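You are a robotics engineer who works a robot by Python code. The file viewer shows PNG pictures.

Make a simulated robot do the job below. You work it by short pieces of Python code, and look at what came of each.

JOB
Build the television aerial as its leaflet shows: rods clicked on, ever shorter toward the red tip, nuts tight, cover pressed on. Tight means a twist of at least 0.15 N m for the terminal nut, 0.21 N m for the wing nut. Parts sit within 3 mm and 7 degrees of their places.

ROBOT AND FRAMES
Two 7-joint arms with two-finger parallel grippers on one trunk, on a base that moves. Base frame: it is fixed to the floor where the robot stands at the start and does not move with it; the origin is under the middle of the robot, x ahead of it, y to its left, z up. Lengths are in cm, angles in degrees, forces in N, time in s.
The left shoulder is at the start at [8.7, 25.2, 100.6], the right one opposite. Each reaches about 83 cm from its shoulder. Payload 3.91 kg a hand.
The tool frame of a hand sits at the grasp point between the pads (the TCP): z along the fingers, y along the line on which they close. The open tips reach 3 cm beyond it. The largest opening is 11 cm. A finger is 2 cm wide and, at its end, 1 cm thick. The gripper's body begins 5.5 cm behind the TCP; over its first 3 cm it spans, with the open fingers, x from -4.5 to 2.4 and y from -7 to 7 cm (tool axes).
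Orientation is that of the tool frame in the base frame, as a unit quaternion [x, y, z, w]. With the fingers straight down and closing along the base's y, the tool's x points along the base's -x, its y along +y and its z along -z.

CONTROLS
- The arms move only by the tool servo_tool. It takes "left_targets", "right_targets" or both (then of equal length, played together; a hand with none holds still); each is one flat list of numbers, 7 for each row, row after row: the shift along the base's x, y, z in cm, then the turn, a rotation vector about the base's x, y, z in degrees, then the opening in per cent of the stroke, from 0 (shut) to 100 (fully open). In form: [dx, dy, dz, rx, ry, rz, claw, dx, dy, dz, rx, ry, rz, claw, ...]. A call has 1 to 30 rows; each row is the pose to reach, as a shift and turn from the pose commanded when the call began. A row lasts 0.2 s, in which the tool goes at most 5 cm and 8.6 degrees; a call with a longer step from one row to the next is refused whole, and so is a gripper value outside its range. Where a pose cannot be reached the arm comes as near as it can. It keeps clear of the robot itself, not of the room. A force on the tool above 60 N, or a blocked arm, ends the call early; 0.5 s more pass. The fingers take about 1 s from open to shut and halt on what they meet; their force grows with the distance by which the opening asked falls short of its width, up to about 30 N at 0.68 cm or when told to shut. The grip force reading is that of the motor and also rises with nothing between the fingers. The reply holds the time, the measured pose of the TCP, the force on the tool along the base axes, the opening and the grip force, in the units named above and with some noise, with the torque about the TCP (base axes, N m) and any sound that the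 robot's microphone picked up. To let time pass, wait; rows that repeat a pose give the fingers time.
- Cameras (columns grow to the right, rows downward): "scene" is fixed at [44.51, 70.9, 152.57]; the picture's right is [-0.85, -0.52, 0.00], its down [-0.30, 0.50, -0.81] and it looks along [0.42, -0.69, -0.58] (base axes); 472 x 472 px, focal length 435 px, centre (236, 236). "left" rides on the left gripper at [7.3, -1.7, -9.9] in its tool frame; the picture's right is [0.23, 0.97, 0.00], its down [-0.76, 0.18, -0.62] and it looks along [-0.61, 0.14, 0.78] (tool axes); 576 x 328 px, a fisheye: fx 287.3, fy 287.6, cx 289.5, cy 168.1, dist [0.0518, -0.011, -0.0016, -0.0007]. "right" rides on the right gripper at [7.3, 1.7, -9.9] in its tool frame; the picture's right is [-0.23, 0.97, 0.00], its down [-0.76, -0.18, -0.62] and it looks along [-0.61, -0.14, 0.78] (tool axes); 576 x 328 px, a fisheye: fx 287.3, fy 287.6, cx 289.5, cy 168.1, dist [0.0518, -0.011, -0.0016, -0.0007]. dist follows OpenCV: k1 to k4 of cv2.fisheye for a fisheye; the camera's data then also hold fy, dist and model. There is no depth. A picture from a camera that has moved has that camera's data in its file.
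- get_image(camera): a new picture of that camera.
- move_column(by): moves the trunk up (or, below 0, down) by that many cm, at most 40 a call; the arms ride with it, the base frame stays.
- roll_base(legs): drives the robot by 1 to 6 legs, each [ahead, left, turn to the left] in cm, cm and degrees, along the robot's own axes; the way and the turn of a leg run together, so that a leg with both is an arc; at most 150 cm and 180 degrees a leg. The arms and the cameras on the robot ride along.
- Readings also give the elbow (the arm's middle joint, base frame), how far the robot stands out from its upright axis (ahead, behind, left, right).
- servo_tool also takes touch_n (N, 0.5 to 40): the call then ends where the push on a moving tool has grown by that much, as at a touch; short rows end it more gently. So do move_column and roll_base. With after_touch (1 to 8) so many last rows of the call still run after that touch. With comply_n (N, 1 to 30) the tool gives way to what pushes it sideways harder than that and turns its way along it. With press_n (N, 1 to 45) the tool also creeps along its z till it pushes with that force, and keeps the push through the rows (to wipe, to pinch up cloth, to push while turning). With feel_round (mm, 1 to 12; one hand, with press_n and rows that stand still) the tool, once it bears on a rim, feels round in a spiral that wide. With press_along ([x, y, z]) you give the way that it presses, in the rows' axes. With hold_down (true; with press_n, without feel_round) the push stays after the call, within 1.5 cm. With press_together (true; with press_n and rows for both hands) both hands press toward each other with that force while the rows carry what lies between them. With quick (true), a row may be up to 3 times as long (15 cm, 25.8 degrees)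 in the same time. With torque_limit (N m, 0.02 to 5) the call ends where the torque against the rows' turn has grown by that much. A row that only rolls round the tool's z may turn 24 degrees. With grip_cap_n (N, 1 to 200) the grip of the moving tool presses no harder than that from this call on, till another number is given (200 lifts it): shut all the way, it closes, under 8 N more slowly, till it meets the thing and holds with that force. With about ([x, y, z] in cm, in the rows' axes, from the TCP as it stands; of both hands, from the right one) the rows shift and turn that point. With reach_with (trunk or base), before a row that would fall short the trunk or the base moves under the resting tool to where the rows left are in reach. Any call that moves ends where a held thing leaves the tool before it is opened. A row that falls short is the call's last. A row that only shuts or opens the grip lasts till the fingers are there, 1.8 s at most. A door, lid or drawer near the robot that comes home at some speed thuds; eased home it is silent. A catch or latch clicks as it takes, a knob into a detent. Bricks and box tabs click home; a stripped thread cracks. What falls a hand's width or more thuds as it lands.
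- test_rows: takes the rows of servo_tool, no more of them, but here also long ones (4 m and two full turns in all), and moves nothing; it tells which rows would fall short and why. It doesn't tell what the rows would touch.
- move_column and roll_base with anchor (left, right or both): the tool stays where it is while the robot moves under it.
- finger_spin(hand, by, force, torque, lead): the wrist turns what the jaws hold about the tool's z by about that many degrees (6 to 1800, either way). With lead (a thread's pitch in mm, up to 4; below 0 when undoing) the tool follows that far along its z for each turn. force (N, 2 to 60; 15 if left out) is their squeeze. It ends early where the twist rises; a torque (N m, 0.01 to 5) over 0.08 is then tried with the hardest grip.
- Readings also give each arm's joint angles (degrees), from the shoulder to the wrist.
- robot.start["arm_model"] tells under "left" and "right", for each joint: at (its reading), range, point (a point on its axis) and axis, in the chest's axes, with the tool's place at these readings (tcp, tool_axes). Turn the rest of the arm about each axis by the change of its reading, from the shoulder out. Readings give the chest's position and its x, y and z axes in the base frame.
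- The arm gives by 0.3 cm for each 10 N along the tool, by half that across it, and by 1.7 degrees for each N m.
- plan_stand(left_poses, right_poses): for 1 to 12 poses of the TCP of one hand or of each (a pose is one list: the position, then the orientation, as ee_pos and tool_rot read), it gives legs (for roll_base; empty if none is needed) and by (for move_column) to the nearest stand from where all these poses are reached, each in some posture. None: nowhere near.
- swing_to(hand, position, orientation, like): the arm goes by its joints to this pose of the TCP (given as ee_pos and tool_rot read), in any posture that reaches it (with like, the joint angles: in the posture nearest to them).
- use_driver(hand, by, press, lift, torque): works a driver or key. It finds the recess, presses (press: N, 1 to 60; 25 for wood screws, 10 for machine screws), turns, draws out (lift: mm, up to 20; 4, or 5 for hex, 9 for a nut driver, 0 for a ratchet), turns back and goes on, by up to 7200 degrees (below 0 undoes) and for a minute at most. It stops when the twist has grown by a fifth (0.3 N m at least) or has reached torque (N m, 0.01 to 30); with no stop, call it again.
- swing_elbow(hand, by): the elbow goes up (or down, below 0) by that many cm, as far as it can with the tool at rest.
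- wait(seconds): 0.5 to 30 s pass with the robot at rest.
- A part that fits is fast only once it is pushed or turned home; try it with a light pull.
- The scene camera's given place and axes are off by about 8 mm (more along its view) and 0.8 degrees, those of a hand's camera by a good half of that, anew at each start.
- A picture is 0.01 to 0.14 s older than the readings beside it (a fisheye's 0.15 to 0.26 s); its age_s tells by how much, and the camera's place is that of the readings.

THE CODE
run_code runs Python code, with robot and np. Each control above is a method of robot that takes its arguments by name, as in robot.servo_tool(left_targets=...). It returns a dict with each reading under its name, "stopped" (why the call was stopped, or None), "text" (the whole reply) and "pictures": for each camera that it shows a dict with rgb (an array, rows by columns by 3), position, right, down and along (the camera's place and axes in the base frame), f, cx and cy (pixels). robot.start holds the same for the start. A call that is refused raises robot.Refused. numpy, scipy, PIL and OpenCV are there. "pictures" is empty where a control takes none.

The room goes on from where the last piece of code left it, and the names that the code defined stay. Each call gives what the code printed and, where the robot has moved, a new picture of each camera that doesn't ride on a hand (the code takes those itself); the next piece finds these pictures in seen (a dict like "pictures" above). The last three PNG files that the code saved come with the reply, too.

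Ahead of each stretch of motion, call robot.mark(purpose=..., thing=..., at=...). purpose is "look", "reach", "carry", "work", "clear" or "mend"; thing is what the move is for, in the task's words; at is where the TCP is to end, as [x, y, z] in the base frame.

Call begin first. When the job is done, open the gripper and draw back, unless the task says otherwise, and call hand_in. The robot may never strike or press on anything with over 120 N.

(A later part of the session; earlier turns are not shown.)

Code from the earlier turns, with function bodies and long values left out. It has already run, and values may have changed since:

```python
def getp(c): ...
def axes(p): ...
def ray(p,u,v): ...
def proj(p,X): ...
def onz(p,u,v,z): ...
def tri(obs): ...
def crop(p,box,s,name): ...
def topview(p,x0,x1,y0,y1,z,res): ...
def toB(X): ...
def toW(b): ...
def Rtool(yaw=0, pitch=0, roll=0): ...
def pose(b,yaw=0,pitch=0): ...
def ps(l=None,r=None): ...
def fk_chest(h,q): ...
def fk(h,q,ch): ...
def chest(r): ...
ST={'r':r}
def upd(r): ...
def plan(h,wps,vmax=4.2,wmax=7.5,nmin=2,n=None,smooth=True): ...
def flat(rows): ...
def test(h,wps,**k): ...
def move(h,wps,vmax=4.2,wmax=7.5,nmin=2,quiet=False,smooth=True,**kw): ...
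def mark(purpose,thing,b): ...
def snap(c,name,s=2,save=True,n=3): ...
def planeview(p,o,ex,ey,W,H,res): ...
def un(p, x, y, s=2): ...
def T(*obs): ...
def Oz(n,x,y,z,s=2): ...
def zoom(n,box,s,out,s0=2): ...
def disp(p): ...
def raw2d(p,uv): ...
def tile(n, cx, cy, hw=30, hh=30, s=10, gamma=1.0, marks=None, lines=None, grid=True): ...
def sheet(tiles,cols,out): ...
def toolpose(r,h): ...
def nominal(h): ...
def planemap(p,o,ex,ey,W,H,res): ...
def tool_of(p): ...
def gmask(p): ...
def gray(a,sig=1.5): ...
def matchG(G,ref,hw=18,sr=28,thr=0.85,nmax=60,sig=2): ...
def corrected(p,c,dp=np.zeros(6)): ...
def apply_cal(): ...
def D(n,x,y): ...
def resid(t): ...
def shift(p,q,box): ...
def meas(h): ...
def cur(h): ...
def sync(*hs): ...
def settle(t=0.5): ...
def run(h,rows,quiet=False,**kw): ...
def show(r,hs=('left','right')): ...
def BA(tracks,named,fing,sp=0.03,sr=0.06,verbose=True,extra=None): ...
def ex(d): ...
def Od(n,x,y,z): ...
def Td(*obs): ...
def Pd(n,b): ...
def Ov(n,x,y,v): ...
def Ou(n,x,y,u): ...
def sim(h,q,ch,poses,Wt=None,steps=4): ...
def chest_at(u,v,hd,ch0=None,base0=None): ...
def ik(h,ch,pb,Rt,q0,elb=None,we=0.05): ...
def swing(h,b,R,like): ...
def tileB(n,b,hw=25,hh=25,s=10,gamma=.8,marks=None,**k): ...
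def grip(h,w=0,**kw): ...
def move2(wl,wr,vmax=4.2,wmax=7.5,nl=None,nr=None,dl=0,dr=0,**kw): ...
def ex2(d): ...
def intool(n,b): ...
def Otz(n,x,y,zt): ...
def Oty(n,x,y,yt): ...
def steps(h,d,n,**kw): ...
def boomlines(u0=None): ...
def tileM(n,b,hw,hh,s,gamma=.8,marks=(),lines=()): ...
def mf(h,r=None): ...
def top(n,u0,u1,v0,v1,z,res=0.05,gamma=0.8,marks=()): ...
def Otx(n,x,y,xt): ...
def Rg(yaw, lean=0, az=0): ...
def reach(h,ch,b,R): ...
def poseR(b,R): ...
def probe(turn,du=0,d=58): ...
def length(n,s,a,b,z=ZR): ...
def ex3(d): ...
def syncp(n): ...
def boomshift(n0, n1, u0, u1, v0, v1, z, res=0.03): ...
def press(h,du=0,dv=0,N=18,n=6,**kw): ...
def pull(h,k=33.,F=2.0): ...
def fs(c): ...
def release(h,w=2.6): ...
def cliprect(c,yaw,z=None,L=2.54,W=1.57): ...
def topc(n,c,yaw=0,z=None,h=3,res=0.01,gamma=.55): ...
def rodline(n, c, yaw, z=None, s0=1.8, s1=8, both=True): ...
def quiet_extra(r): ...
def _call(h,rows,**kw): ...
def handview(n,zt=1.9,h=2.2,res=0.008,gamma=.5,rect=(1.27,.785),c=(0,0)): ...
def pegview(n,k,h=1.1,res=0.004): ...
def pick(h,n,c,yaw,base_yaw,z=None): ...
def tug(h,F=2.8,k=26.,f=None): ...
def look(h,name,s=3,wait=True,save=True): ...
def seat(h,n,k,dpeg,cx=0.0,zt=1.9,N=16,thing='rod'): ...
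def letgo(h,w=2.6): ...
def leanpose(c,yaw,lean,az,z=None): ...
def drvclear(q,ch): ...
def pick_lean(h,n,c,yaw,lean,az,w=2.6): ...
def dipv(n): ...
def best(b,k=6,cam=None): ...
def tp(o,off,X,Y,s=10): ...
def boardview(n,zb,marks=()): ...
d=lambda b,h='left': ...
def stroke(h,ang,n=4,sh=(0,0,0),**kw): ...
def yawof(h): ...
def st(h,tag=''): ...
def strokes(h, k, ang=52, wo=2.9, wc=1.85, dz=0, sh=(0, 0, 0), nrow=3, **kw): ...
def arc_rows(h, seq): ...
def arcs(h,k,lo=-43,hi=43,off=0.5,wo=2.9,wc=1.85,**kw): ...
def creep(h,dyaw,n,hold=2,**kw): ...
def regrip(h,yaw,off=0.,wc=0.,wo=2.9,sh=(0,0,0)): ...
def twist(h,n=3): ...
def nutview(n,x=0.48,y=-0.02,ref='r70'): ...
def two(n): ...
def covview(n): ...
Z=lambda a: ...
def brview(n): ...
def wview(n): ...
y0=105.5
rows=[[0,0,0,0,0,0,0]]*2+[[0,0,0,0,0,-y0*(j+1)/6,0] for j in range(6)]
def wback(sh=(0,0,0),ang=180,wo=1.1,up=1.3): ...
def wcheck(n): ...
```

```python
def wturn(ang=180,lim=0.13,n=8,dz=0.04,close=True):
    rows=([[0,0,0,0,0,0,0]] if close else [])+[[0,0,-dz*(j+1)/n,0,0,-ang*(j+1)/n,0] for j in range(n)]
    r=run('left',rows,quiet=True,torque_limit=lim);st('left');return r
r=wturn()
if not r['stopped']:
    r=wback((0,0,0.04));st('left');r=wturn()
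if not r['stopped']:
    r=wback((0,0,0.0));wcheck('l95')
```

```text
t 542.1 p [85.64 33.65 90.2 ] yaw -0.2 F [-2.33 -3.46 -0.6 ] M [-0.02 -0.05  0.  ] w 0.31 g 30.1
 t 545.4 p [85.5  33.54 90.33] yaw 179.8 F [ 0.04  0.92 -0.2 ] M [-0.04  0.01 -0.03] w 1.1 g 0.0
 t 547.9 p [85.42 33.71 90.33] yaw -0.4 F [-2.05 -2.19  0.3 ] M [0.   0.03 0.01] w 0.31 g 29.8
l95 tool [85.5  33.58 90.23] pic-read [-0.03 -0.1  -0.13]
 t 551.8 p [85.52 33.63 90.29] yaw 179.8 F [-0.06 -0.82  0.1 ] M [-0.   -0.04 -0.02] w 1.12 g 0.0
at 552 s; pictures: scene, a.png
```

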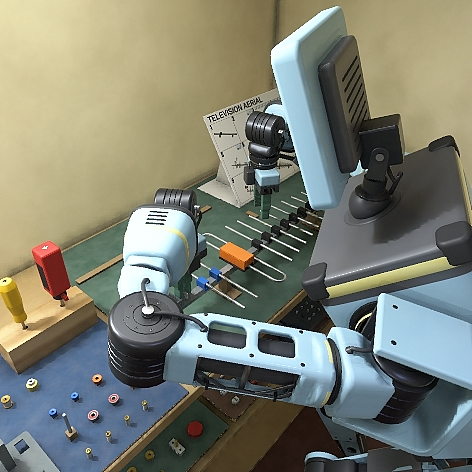

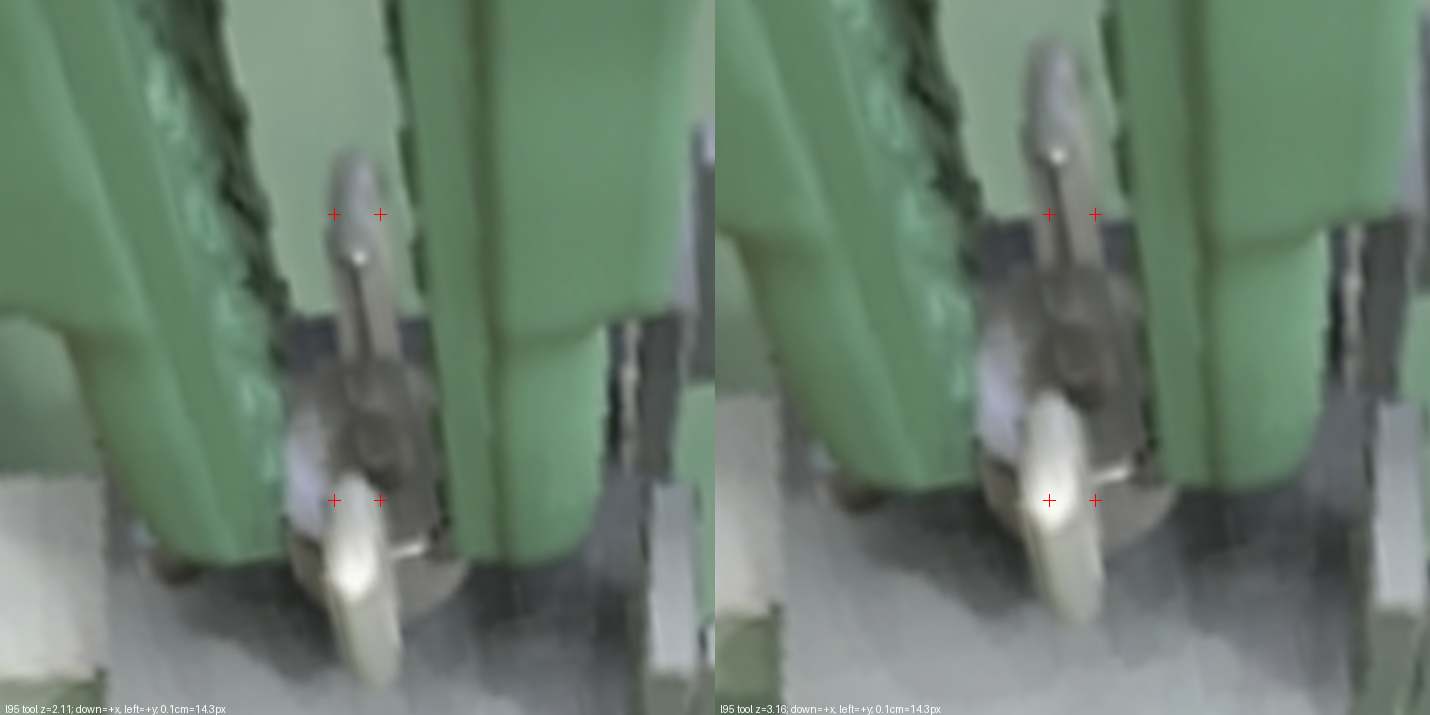

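```python
r=wturn()
for i in range(2):
    if r['stopped']: break
    r=wback((0,0,0));st('left');r=wturn()
if not r['stopped']:
    r=wback((0,0,0.0))
wcheck('l96')
```

```text
t 554.2 p [85.64 33.69 90.38] yaw -0.6 F [ 2.72 -2.77  0.8 ] M [-0.04  0.01  0.04] w 0.33 g 30.3
 t 557.6 p [85.59 33.65 90.27] yaw 179.7 F [-0.64 -0.42 -0.1 ] M [-0.02  0.03  0.03] w 1.12 g 0.0
 t 559.9 p [85.58 33.65 90.25] yaw -0.7 F [-1.67 -2.02  0.3 ] M [-0.04 -0.03  0.04] w 0.3 g 30.4
 t 563.4 p [85.58 33.69 90.25] yaw 179.7 F [-0.56 -0.3  -0.1 ] M [ 0.01 -0.04 -0.01] w 1.09 g 0.1
 t 565.8 p [85.55 33.66 90.3 ] yaw -0.3 F [-3.11 -1.97  1.3 ] M [0.01 0.01 0.01] w 0.33 g 30.0
l96 tool [85.65 33.68 90.34] pic-read [ 0.02 -0.13  0.  ]
 t 569.4 p [85.64 33.74 90.34] yaw 179.7 F [ 0.06  0.21 -0.9 ] M [-0.01 -0.02 -0.03] w 1.13 g 0.0
at 569 s; pictures: scene, a.png
```

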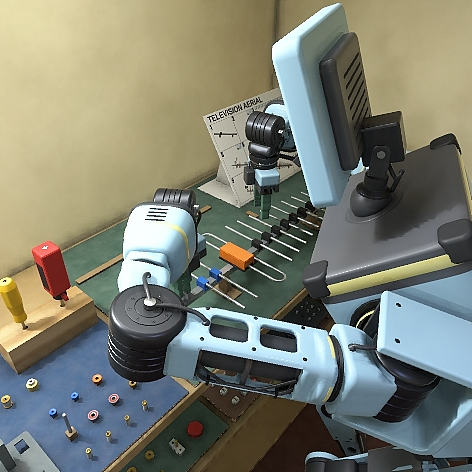

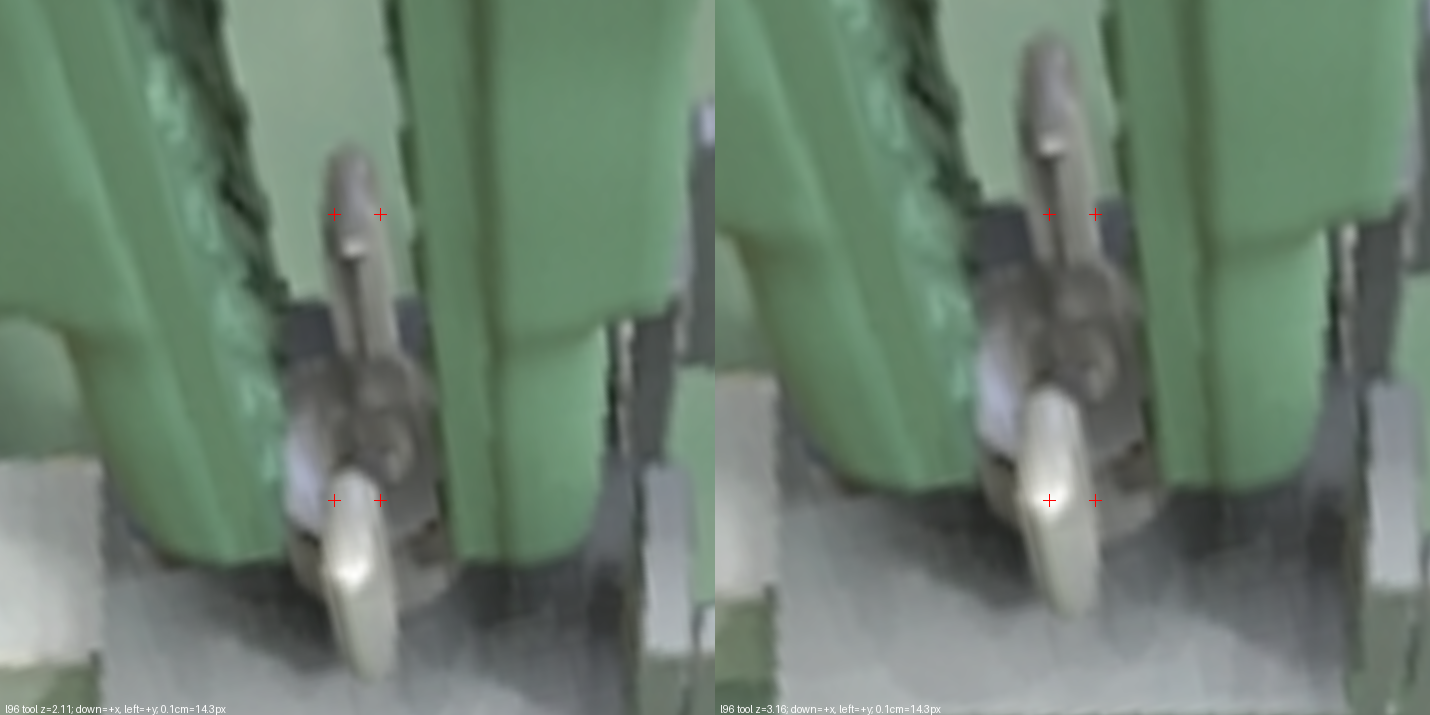

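```python
r=run('left',[d([0,-0.02,-0.12])],quiet=True)
r=wturn(n=12,dz=0.05)
for i in range(2):
    if r['stopped']: break
    r=wback((0,0,-0.02));st('left');r=wturn(n=12,dz=0.05)
if not r['stopped']:
    r=wback((0,0,-0.02))
wcheck('l97')
```

```text
t 573.2 p [85.47 33.71 90.15] yaw -0.7 F [-2.14 -1.09 -0.3 ] M [ 0.03  0.02 -0.02] w 0.32 g 29.8
 t 576.5 p [85.51 33.73 90.14] yaw 179.8 F [-0.89 -0.16 -0.2 ] M [ 0.02 -0.01  0.02] w 1.12 g 0.1
 t 579.8 p [85.5  33.71 90.1 ] yaw -0.2 F [ 0.72 -0.08  1.2 ] M [0.03 0.07 0.04] w 0.33 g 30.1
 t 583.1 p [85.5  33.66 90.1 ] yaw 179.9 F [ 0.64  0.42 -0.2 ] M [ 0.04 -0.03  0.03] w 1.11 g 0.1
>> ['stopped in row 8 (left hand): the torque grew by the amount asked; the commanded pose is now the measured one']
 t 585.4 p [85.52 33.68 90.08] yaw 94.6 F [-0.72  0.08  0.6 ] M [ 0.    0.05 -0.15] w 0.32 g 30.0
l97 tool [85.5  33.6  89.99] pic-read [-0.03 -0.16 -0.17]
 t 585.9 p [85.52 33.68 90.08] yaw 94.7 F [-0.45  0.23  0.7 ] M [-0.    0.06 -0.11] w 0.32 g 29.8
at 586 s; pictures: scene, a.png
```

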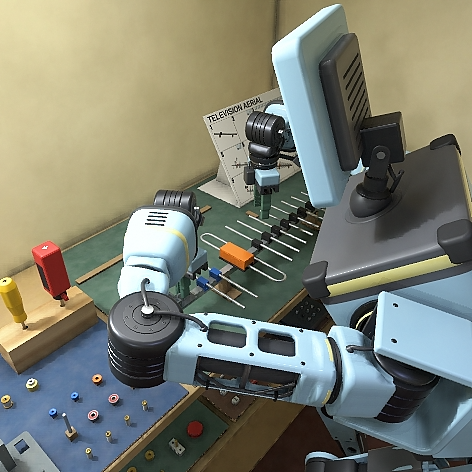

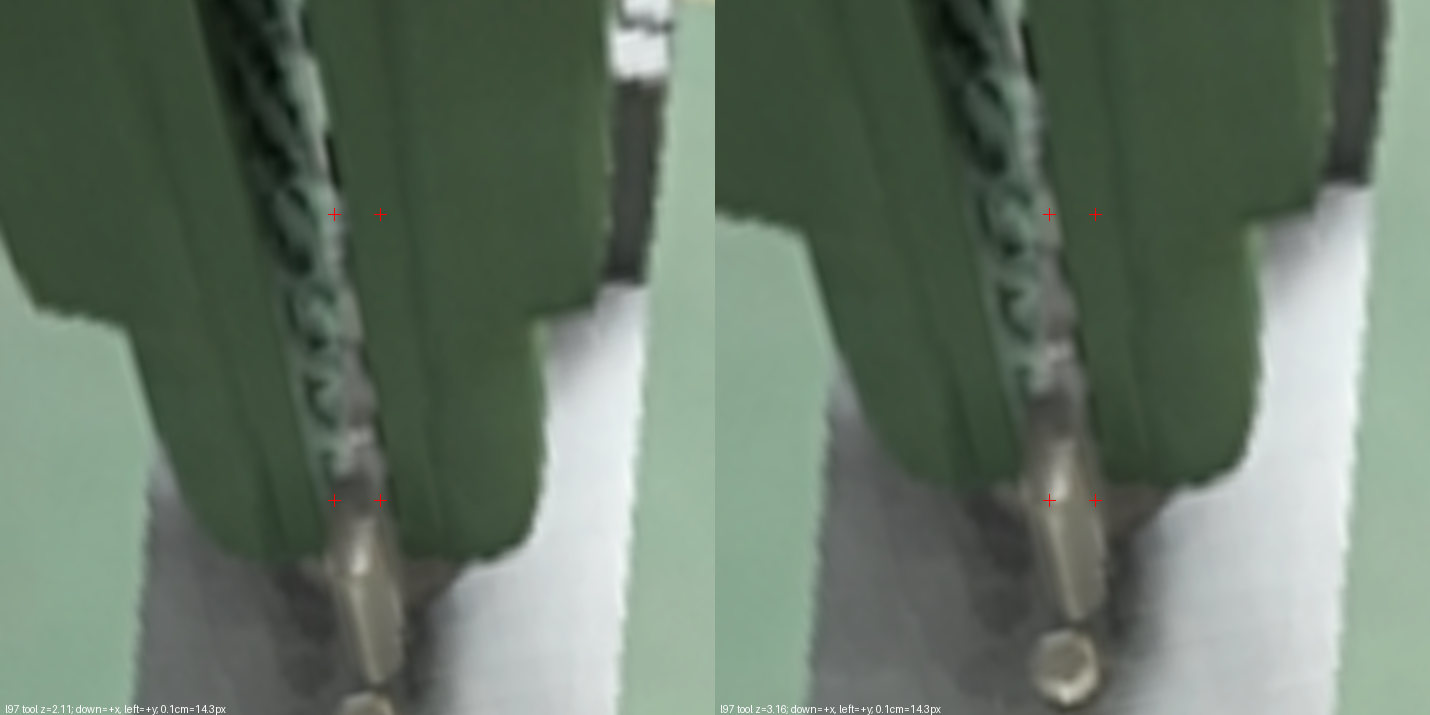

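```python
m0=np.mean([-0.15,-0.11])
rows=[[0,0,0,0,0,-1.2*(j+1),0] for j in range(25)]
r=run('left',rows,quiet=True,torque_limit=0.42);st('left');twist('left',1)
```

```text
>> ['stopped in row 17 (left hand): the torque grew by the amount asked; the commanded pose is now the measured one']
 t 592.2 p [85.54 33.68 90.08] yaw 77.0 F [-0.17  0.98  1.2 ] M [-0.09  0.01  0.21] w 0.32 g 30.2
twist [0.16] 0.16
at 593 s; pictures: scene
```

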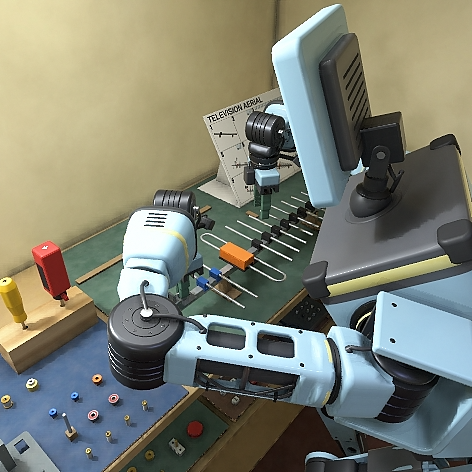

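```python
rows=[[0,0,0,0,0,-1.0*(j+1),0] for j in range(5)]
r=run('left',rows,quiet=True,torque_limit=0.26);st('left');twist('left',1)
```

```text
>> ['stopped in row 3 (left hand): the torque grew by the amount asked; the commanded pose is now the measured one']
 t 593.6 p [85.54 33.68 90.08] yaw 76.2 F [0.45 0.89 0.7 ] M [-0.04  0.02  0.11] w 0.32 g 29.8
twist [0.07] 0.07
at 594 s; pictures: scene
```

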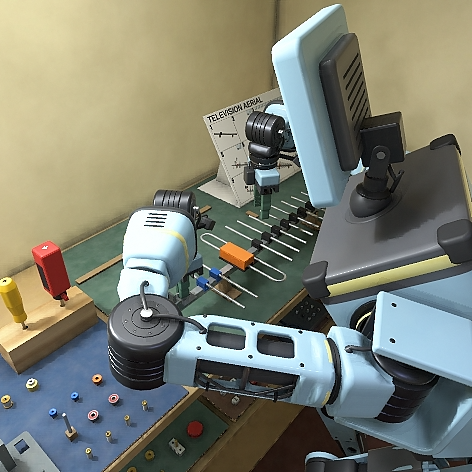

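```python
mark('clear','wing nut',(74,45,97))
p=letgo('left',1.2);sync('left');p=cur('left')[0]
r=move('left',[(p+[0,0,3.0],None,None)],vmax=2.0,quiet=True)
look('left','l98')
r=move('left',[(p+[-2.5,2.5,5.5],None,3.5),((74,45,97),None,7)])
look('right','r99');look('left','l99',wait=False,save=False)
p=snap('scene','s99',s=3,n=5)
```

```text
l98 tool [85.56 33.7  93.02] pic-read [ 0.06 -0.08 -0.11]
t 598.4 stopped None base [43.12, 2.7, 13.1] out [49.0, 31.6, 54.6, 58.2]
left B [74.01 45.06 96.93] z [-0.0, -0.006, -1.0] y [-0.97, 0.243, -0.001] F [ 0.64  0.42 -0.1 ] M [-0.   -0.03  0.02] w 6.95 g 0.1 q [136.8, 47.8, -82.4, 119.6, -73.5, 100.2, -53.6] elb [ 52.62  66.63 109.59]
r99 tool [87.96  4.   96.15] pic-read [-0.08 -0.15  0.03]
l99 tool [74.   45.08 96.95] pic-read [-0.05  0.05  0.05]
at 599 s; pictures: scene, l98.png, r99.png, s99.png
```

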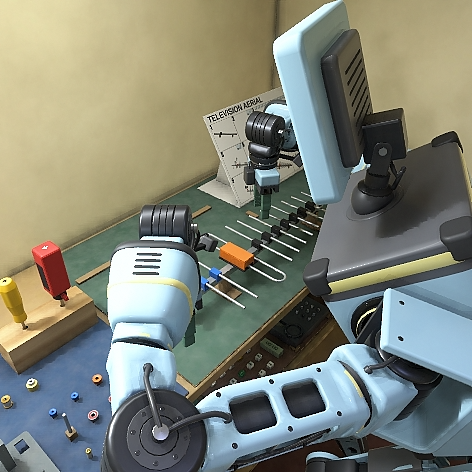

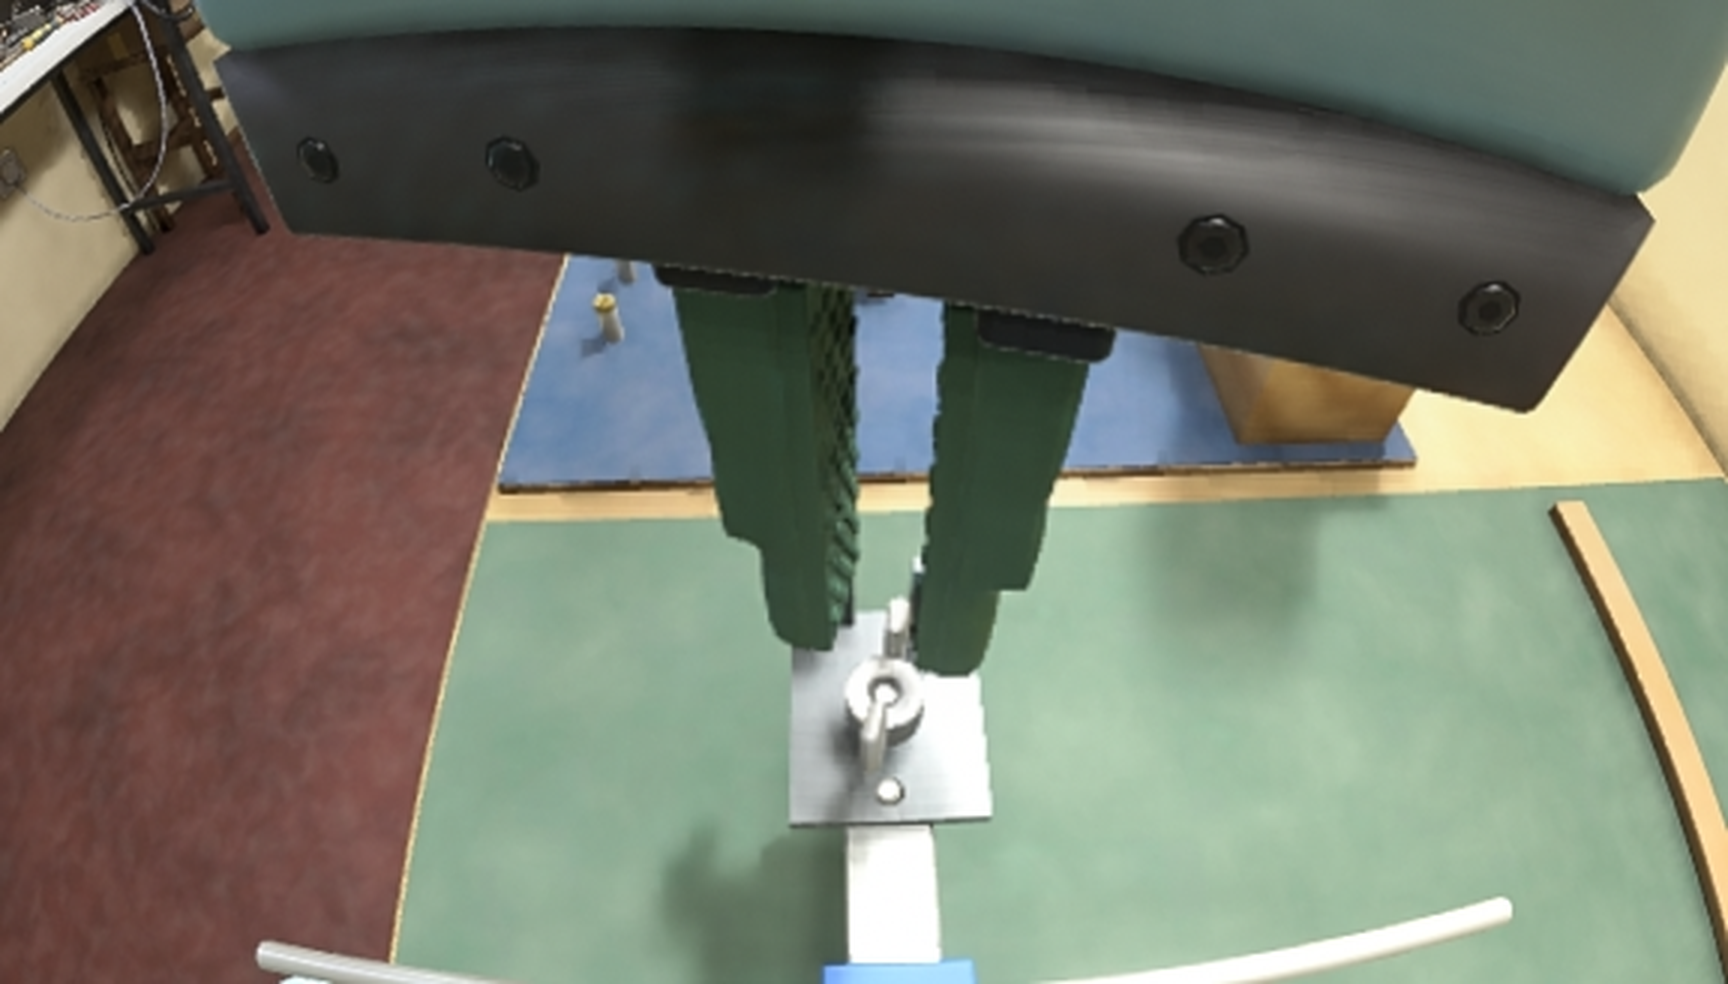

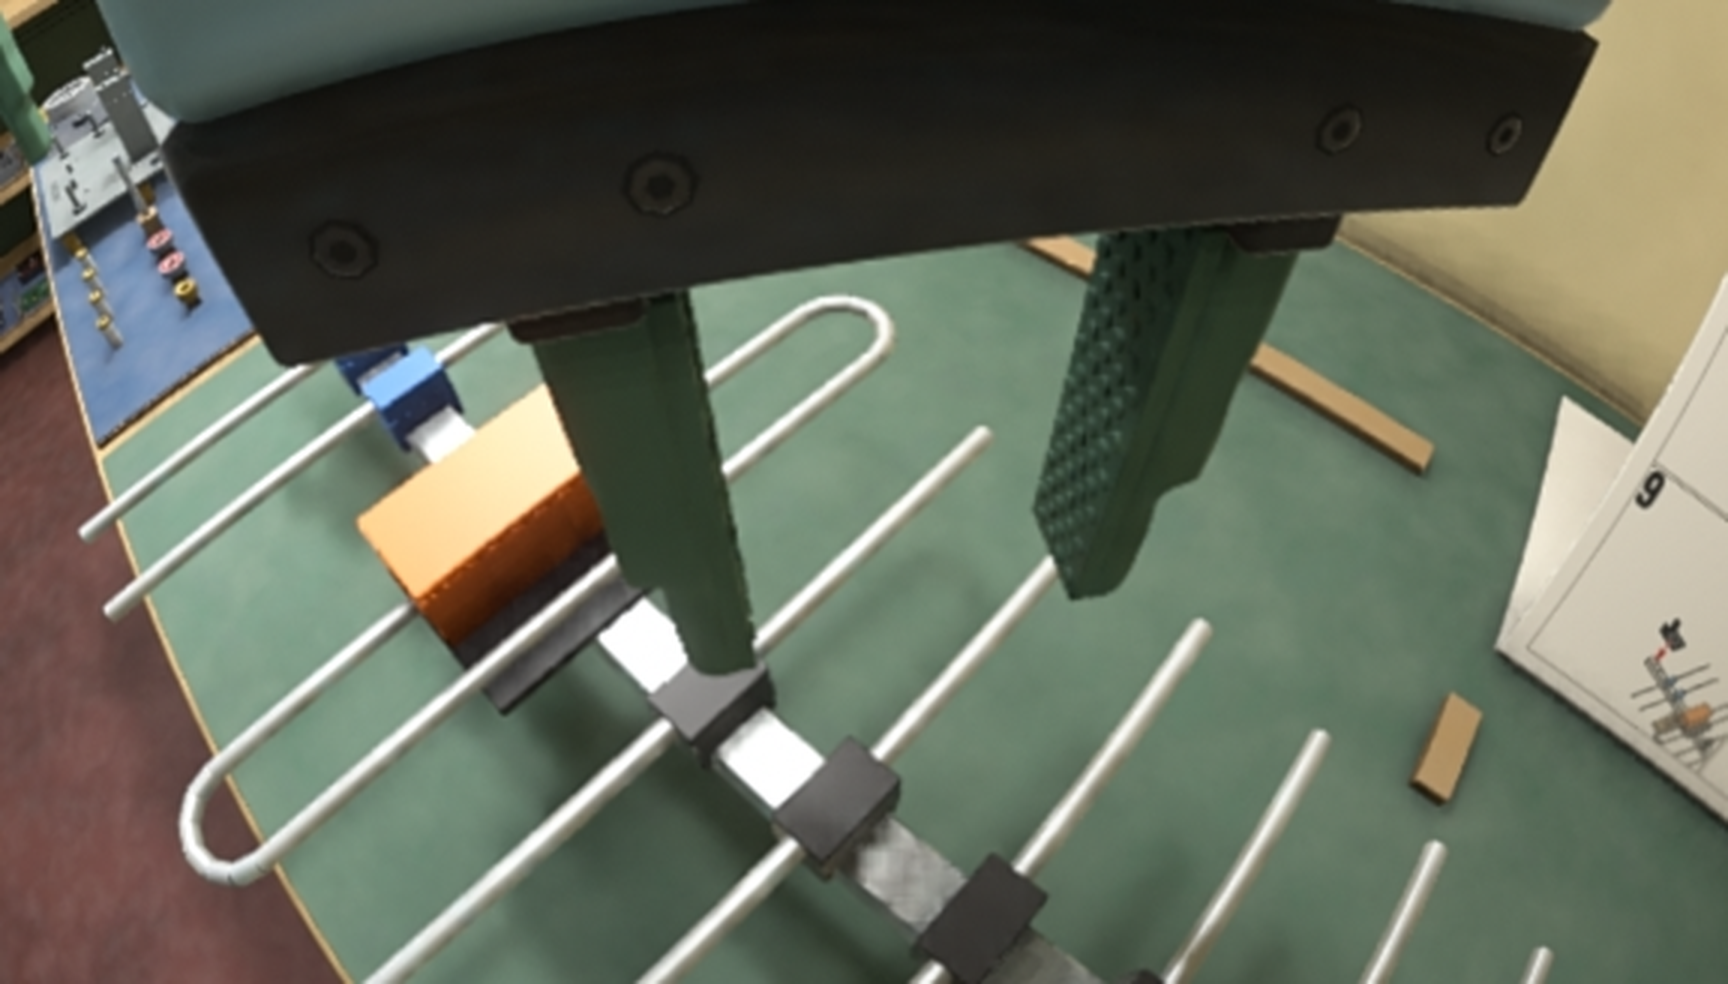

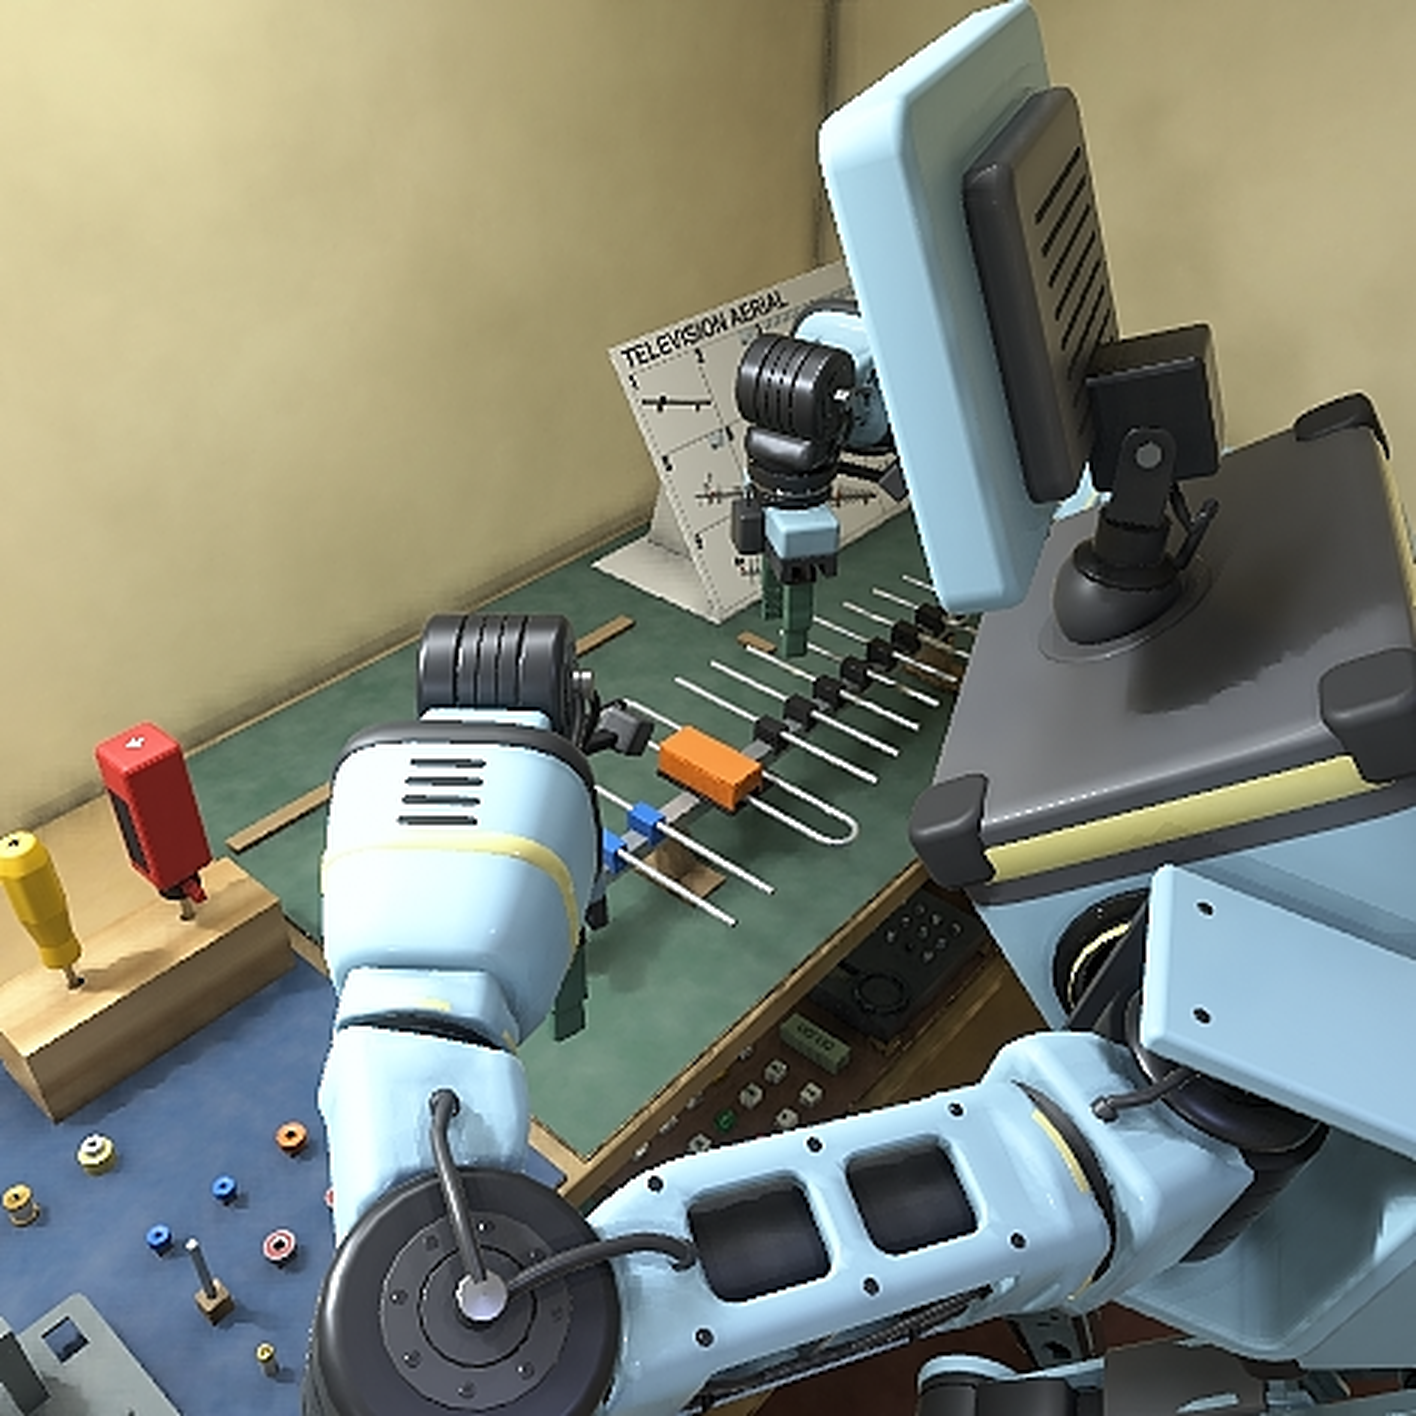

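```python
sheet([top('l98',82.5,89,30,37,z,0.011,1.3,marks=[(85.57,33.7)]) for z in(85.62,86.7)],2,'a.png')
sheet([top('r81',72,100,-36,38,86.55,0.045,.8),top('r99',72,100,-36,38,86.55,0.045,.8)],1,'b.png')
print(ST['r']['text'])
```

```text
time_s: 598.9
left_ee_pos: [80.72, 31.52, 96.93]
left_tool_rot: [-0.544, 0.839, -0.002, -0.002]
left_ft_force: [0.6, -0.4, 0.3]
left_mean force: [0.12, -0.33, 0.14]
left_moment: [0.02, 0.03, -0.02]
left_width: 6.95
left_grip_force: 0.0
left_joint angles: [136.8, 47.8, -82.4, 119.6, -73.5, 100.2, -53.6]
left_elbow: [63.39, 56.48, 109.59]
right_ee_pos: [87.37, -11.27, 96.13]
right_tool_rot: [-0.384, 0.923, -0.001, 0.001]
right_ft_force: [0.0, 0.3, 0.4]
right_mean force: [-0.06, -0.02, -0.24]
right_moment: [0.03, -0.02, 0.01]
right_width: 5.06
right_grip_force: 0.1
right_joint angles: [131.0, 56.2, -74.9, 128.0, -73.6, 103.8, -137.4]
right_elbow: [83.1, -40.67, 106.85]
trunk travel left (down, up): [-29.7, 21.8]
robot x, y, heading: [43.12, 2.7, 13.1]
stands out: [49.0, 31.6, 54.6, 58.2]
chest position: [49.58, 3.98, 104.68]
chest axes: [[0.8087, 0.1918, -0.5562], [-0.2307, 0.973, 0.0], [0.5411, 0.1283, 0.8311]]
at 599 s; pictures: a.png, b.png
```

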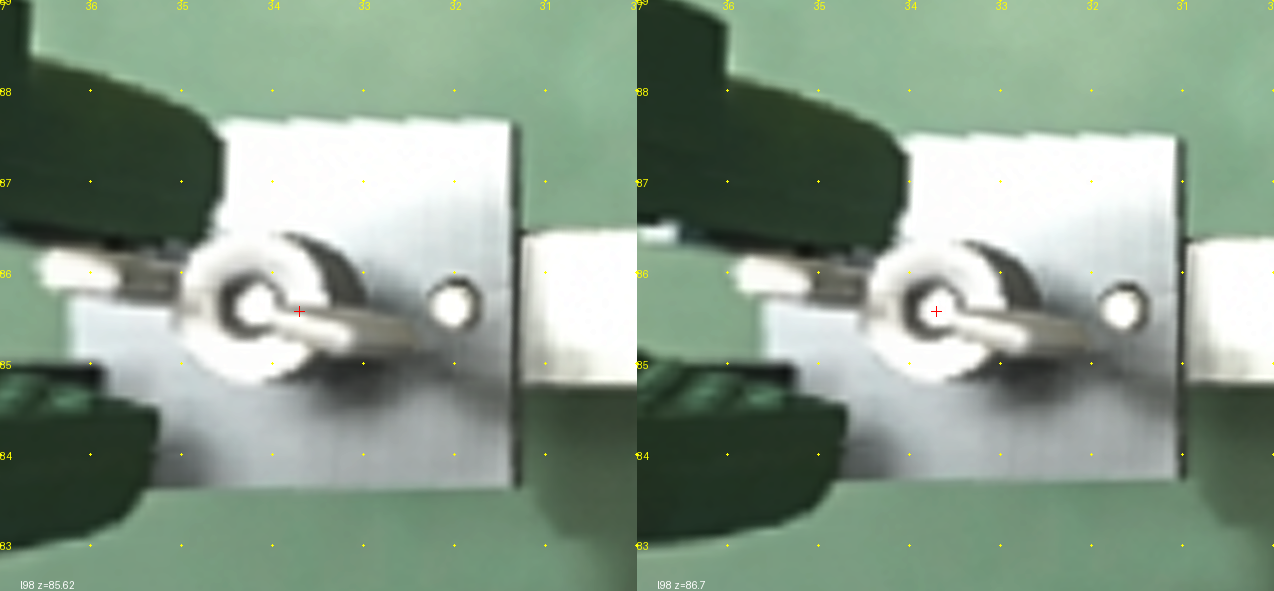

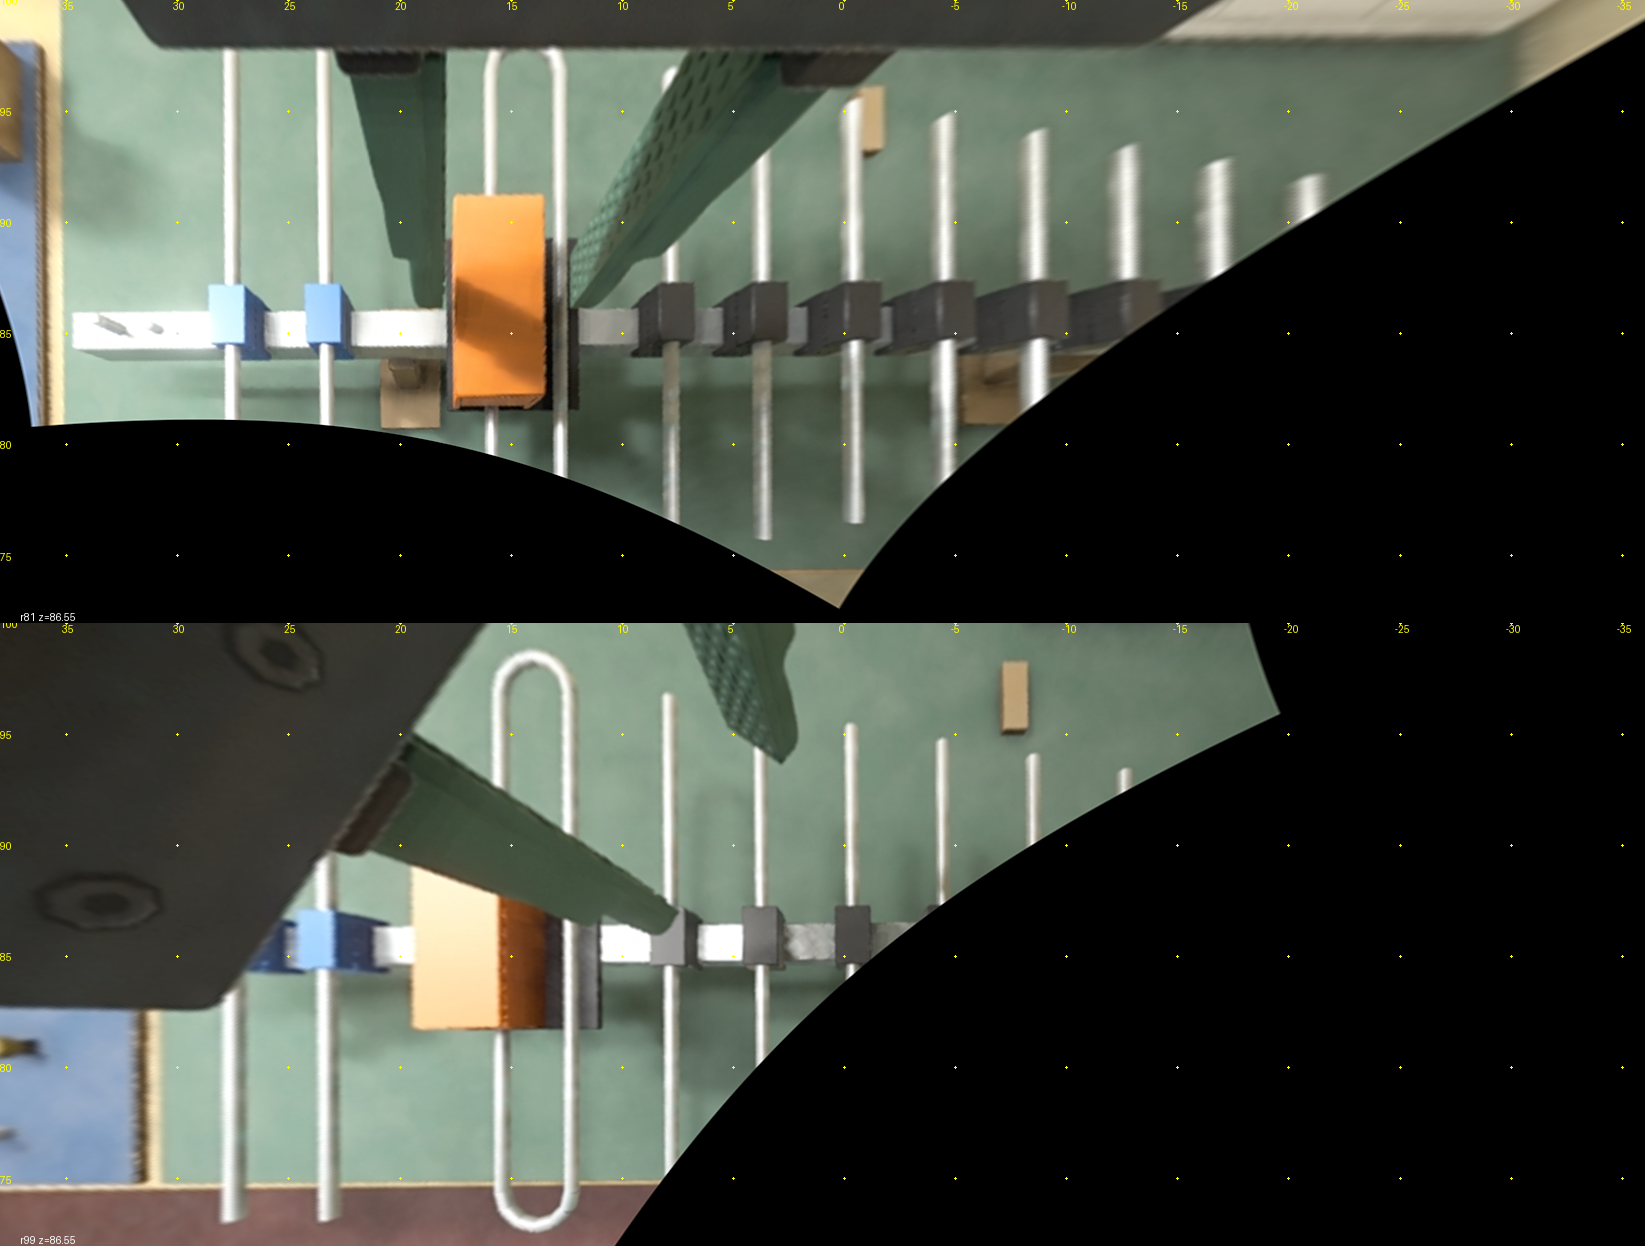

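Request:
hand_in()

```text
Handed in.
```

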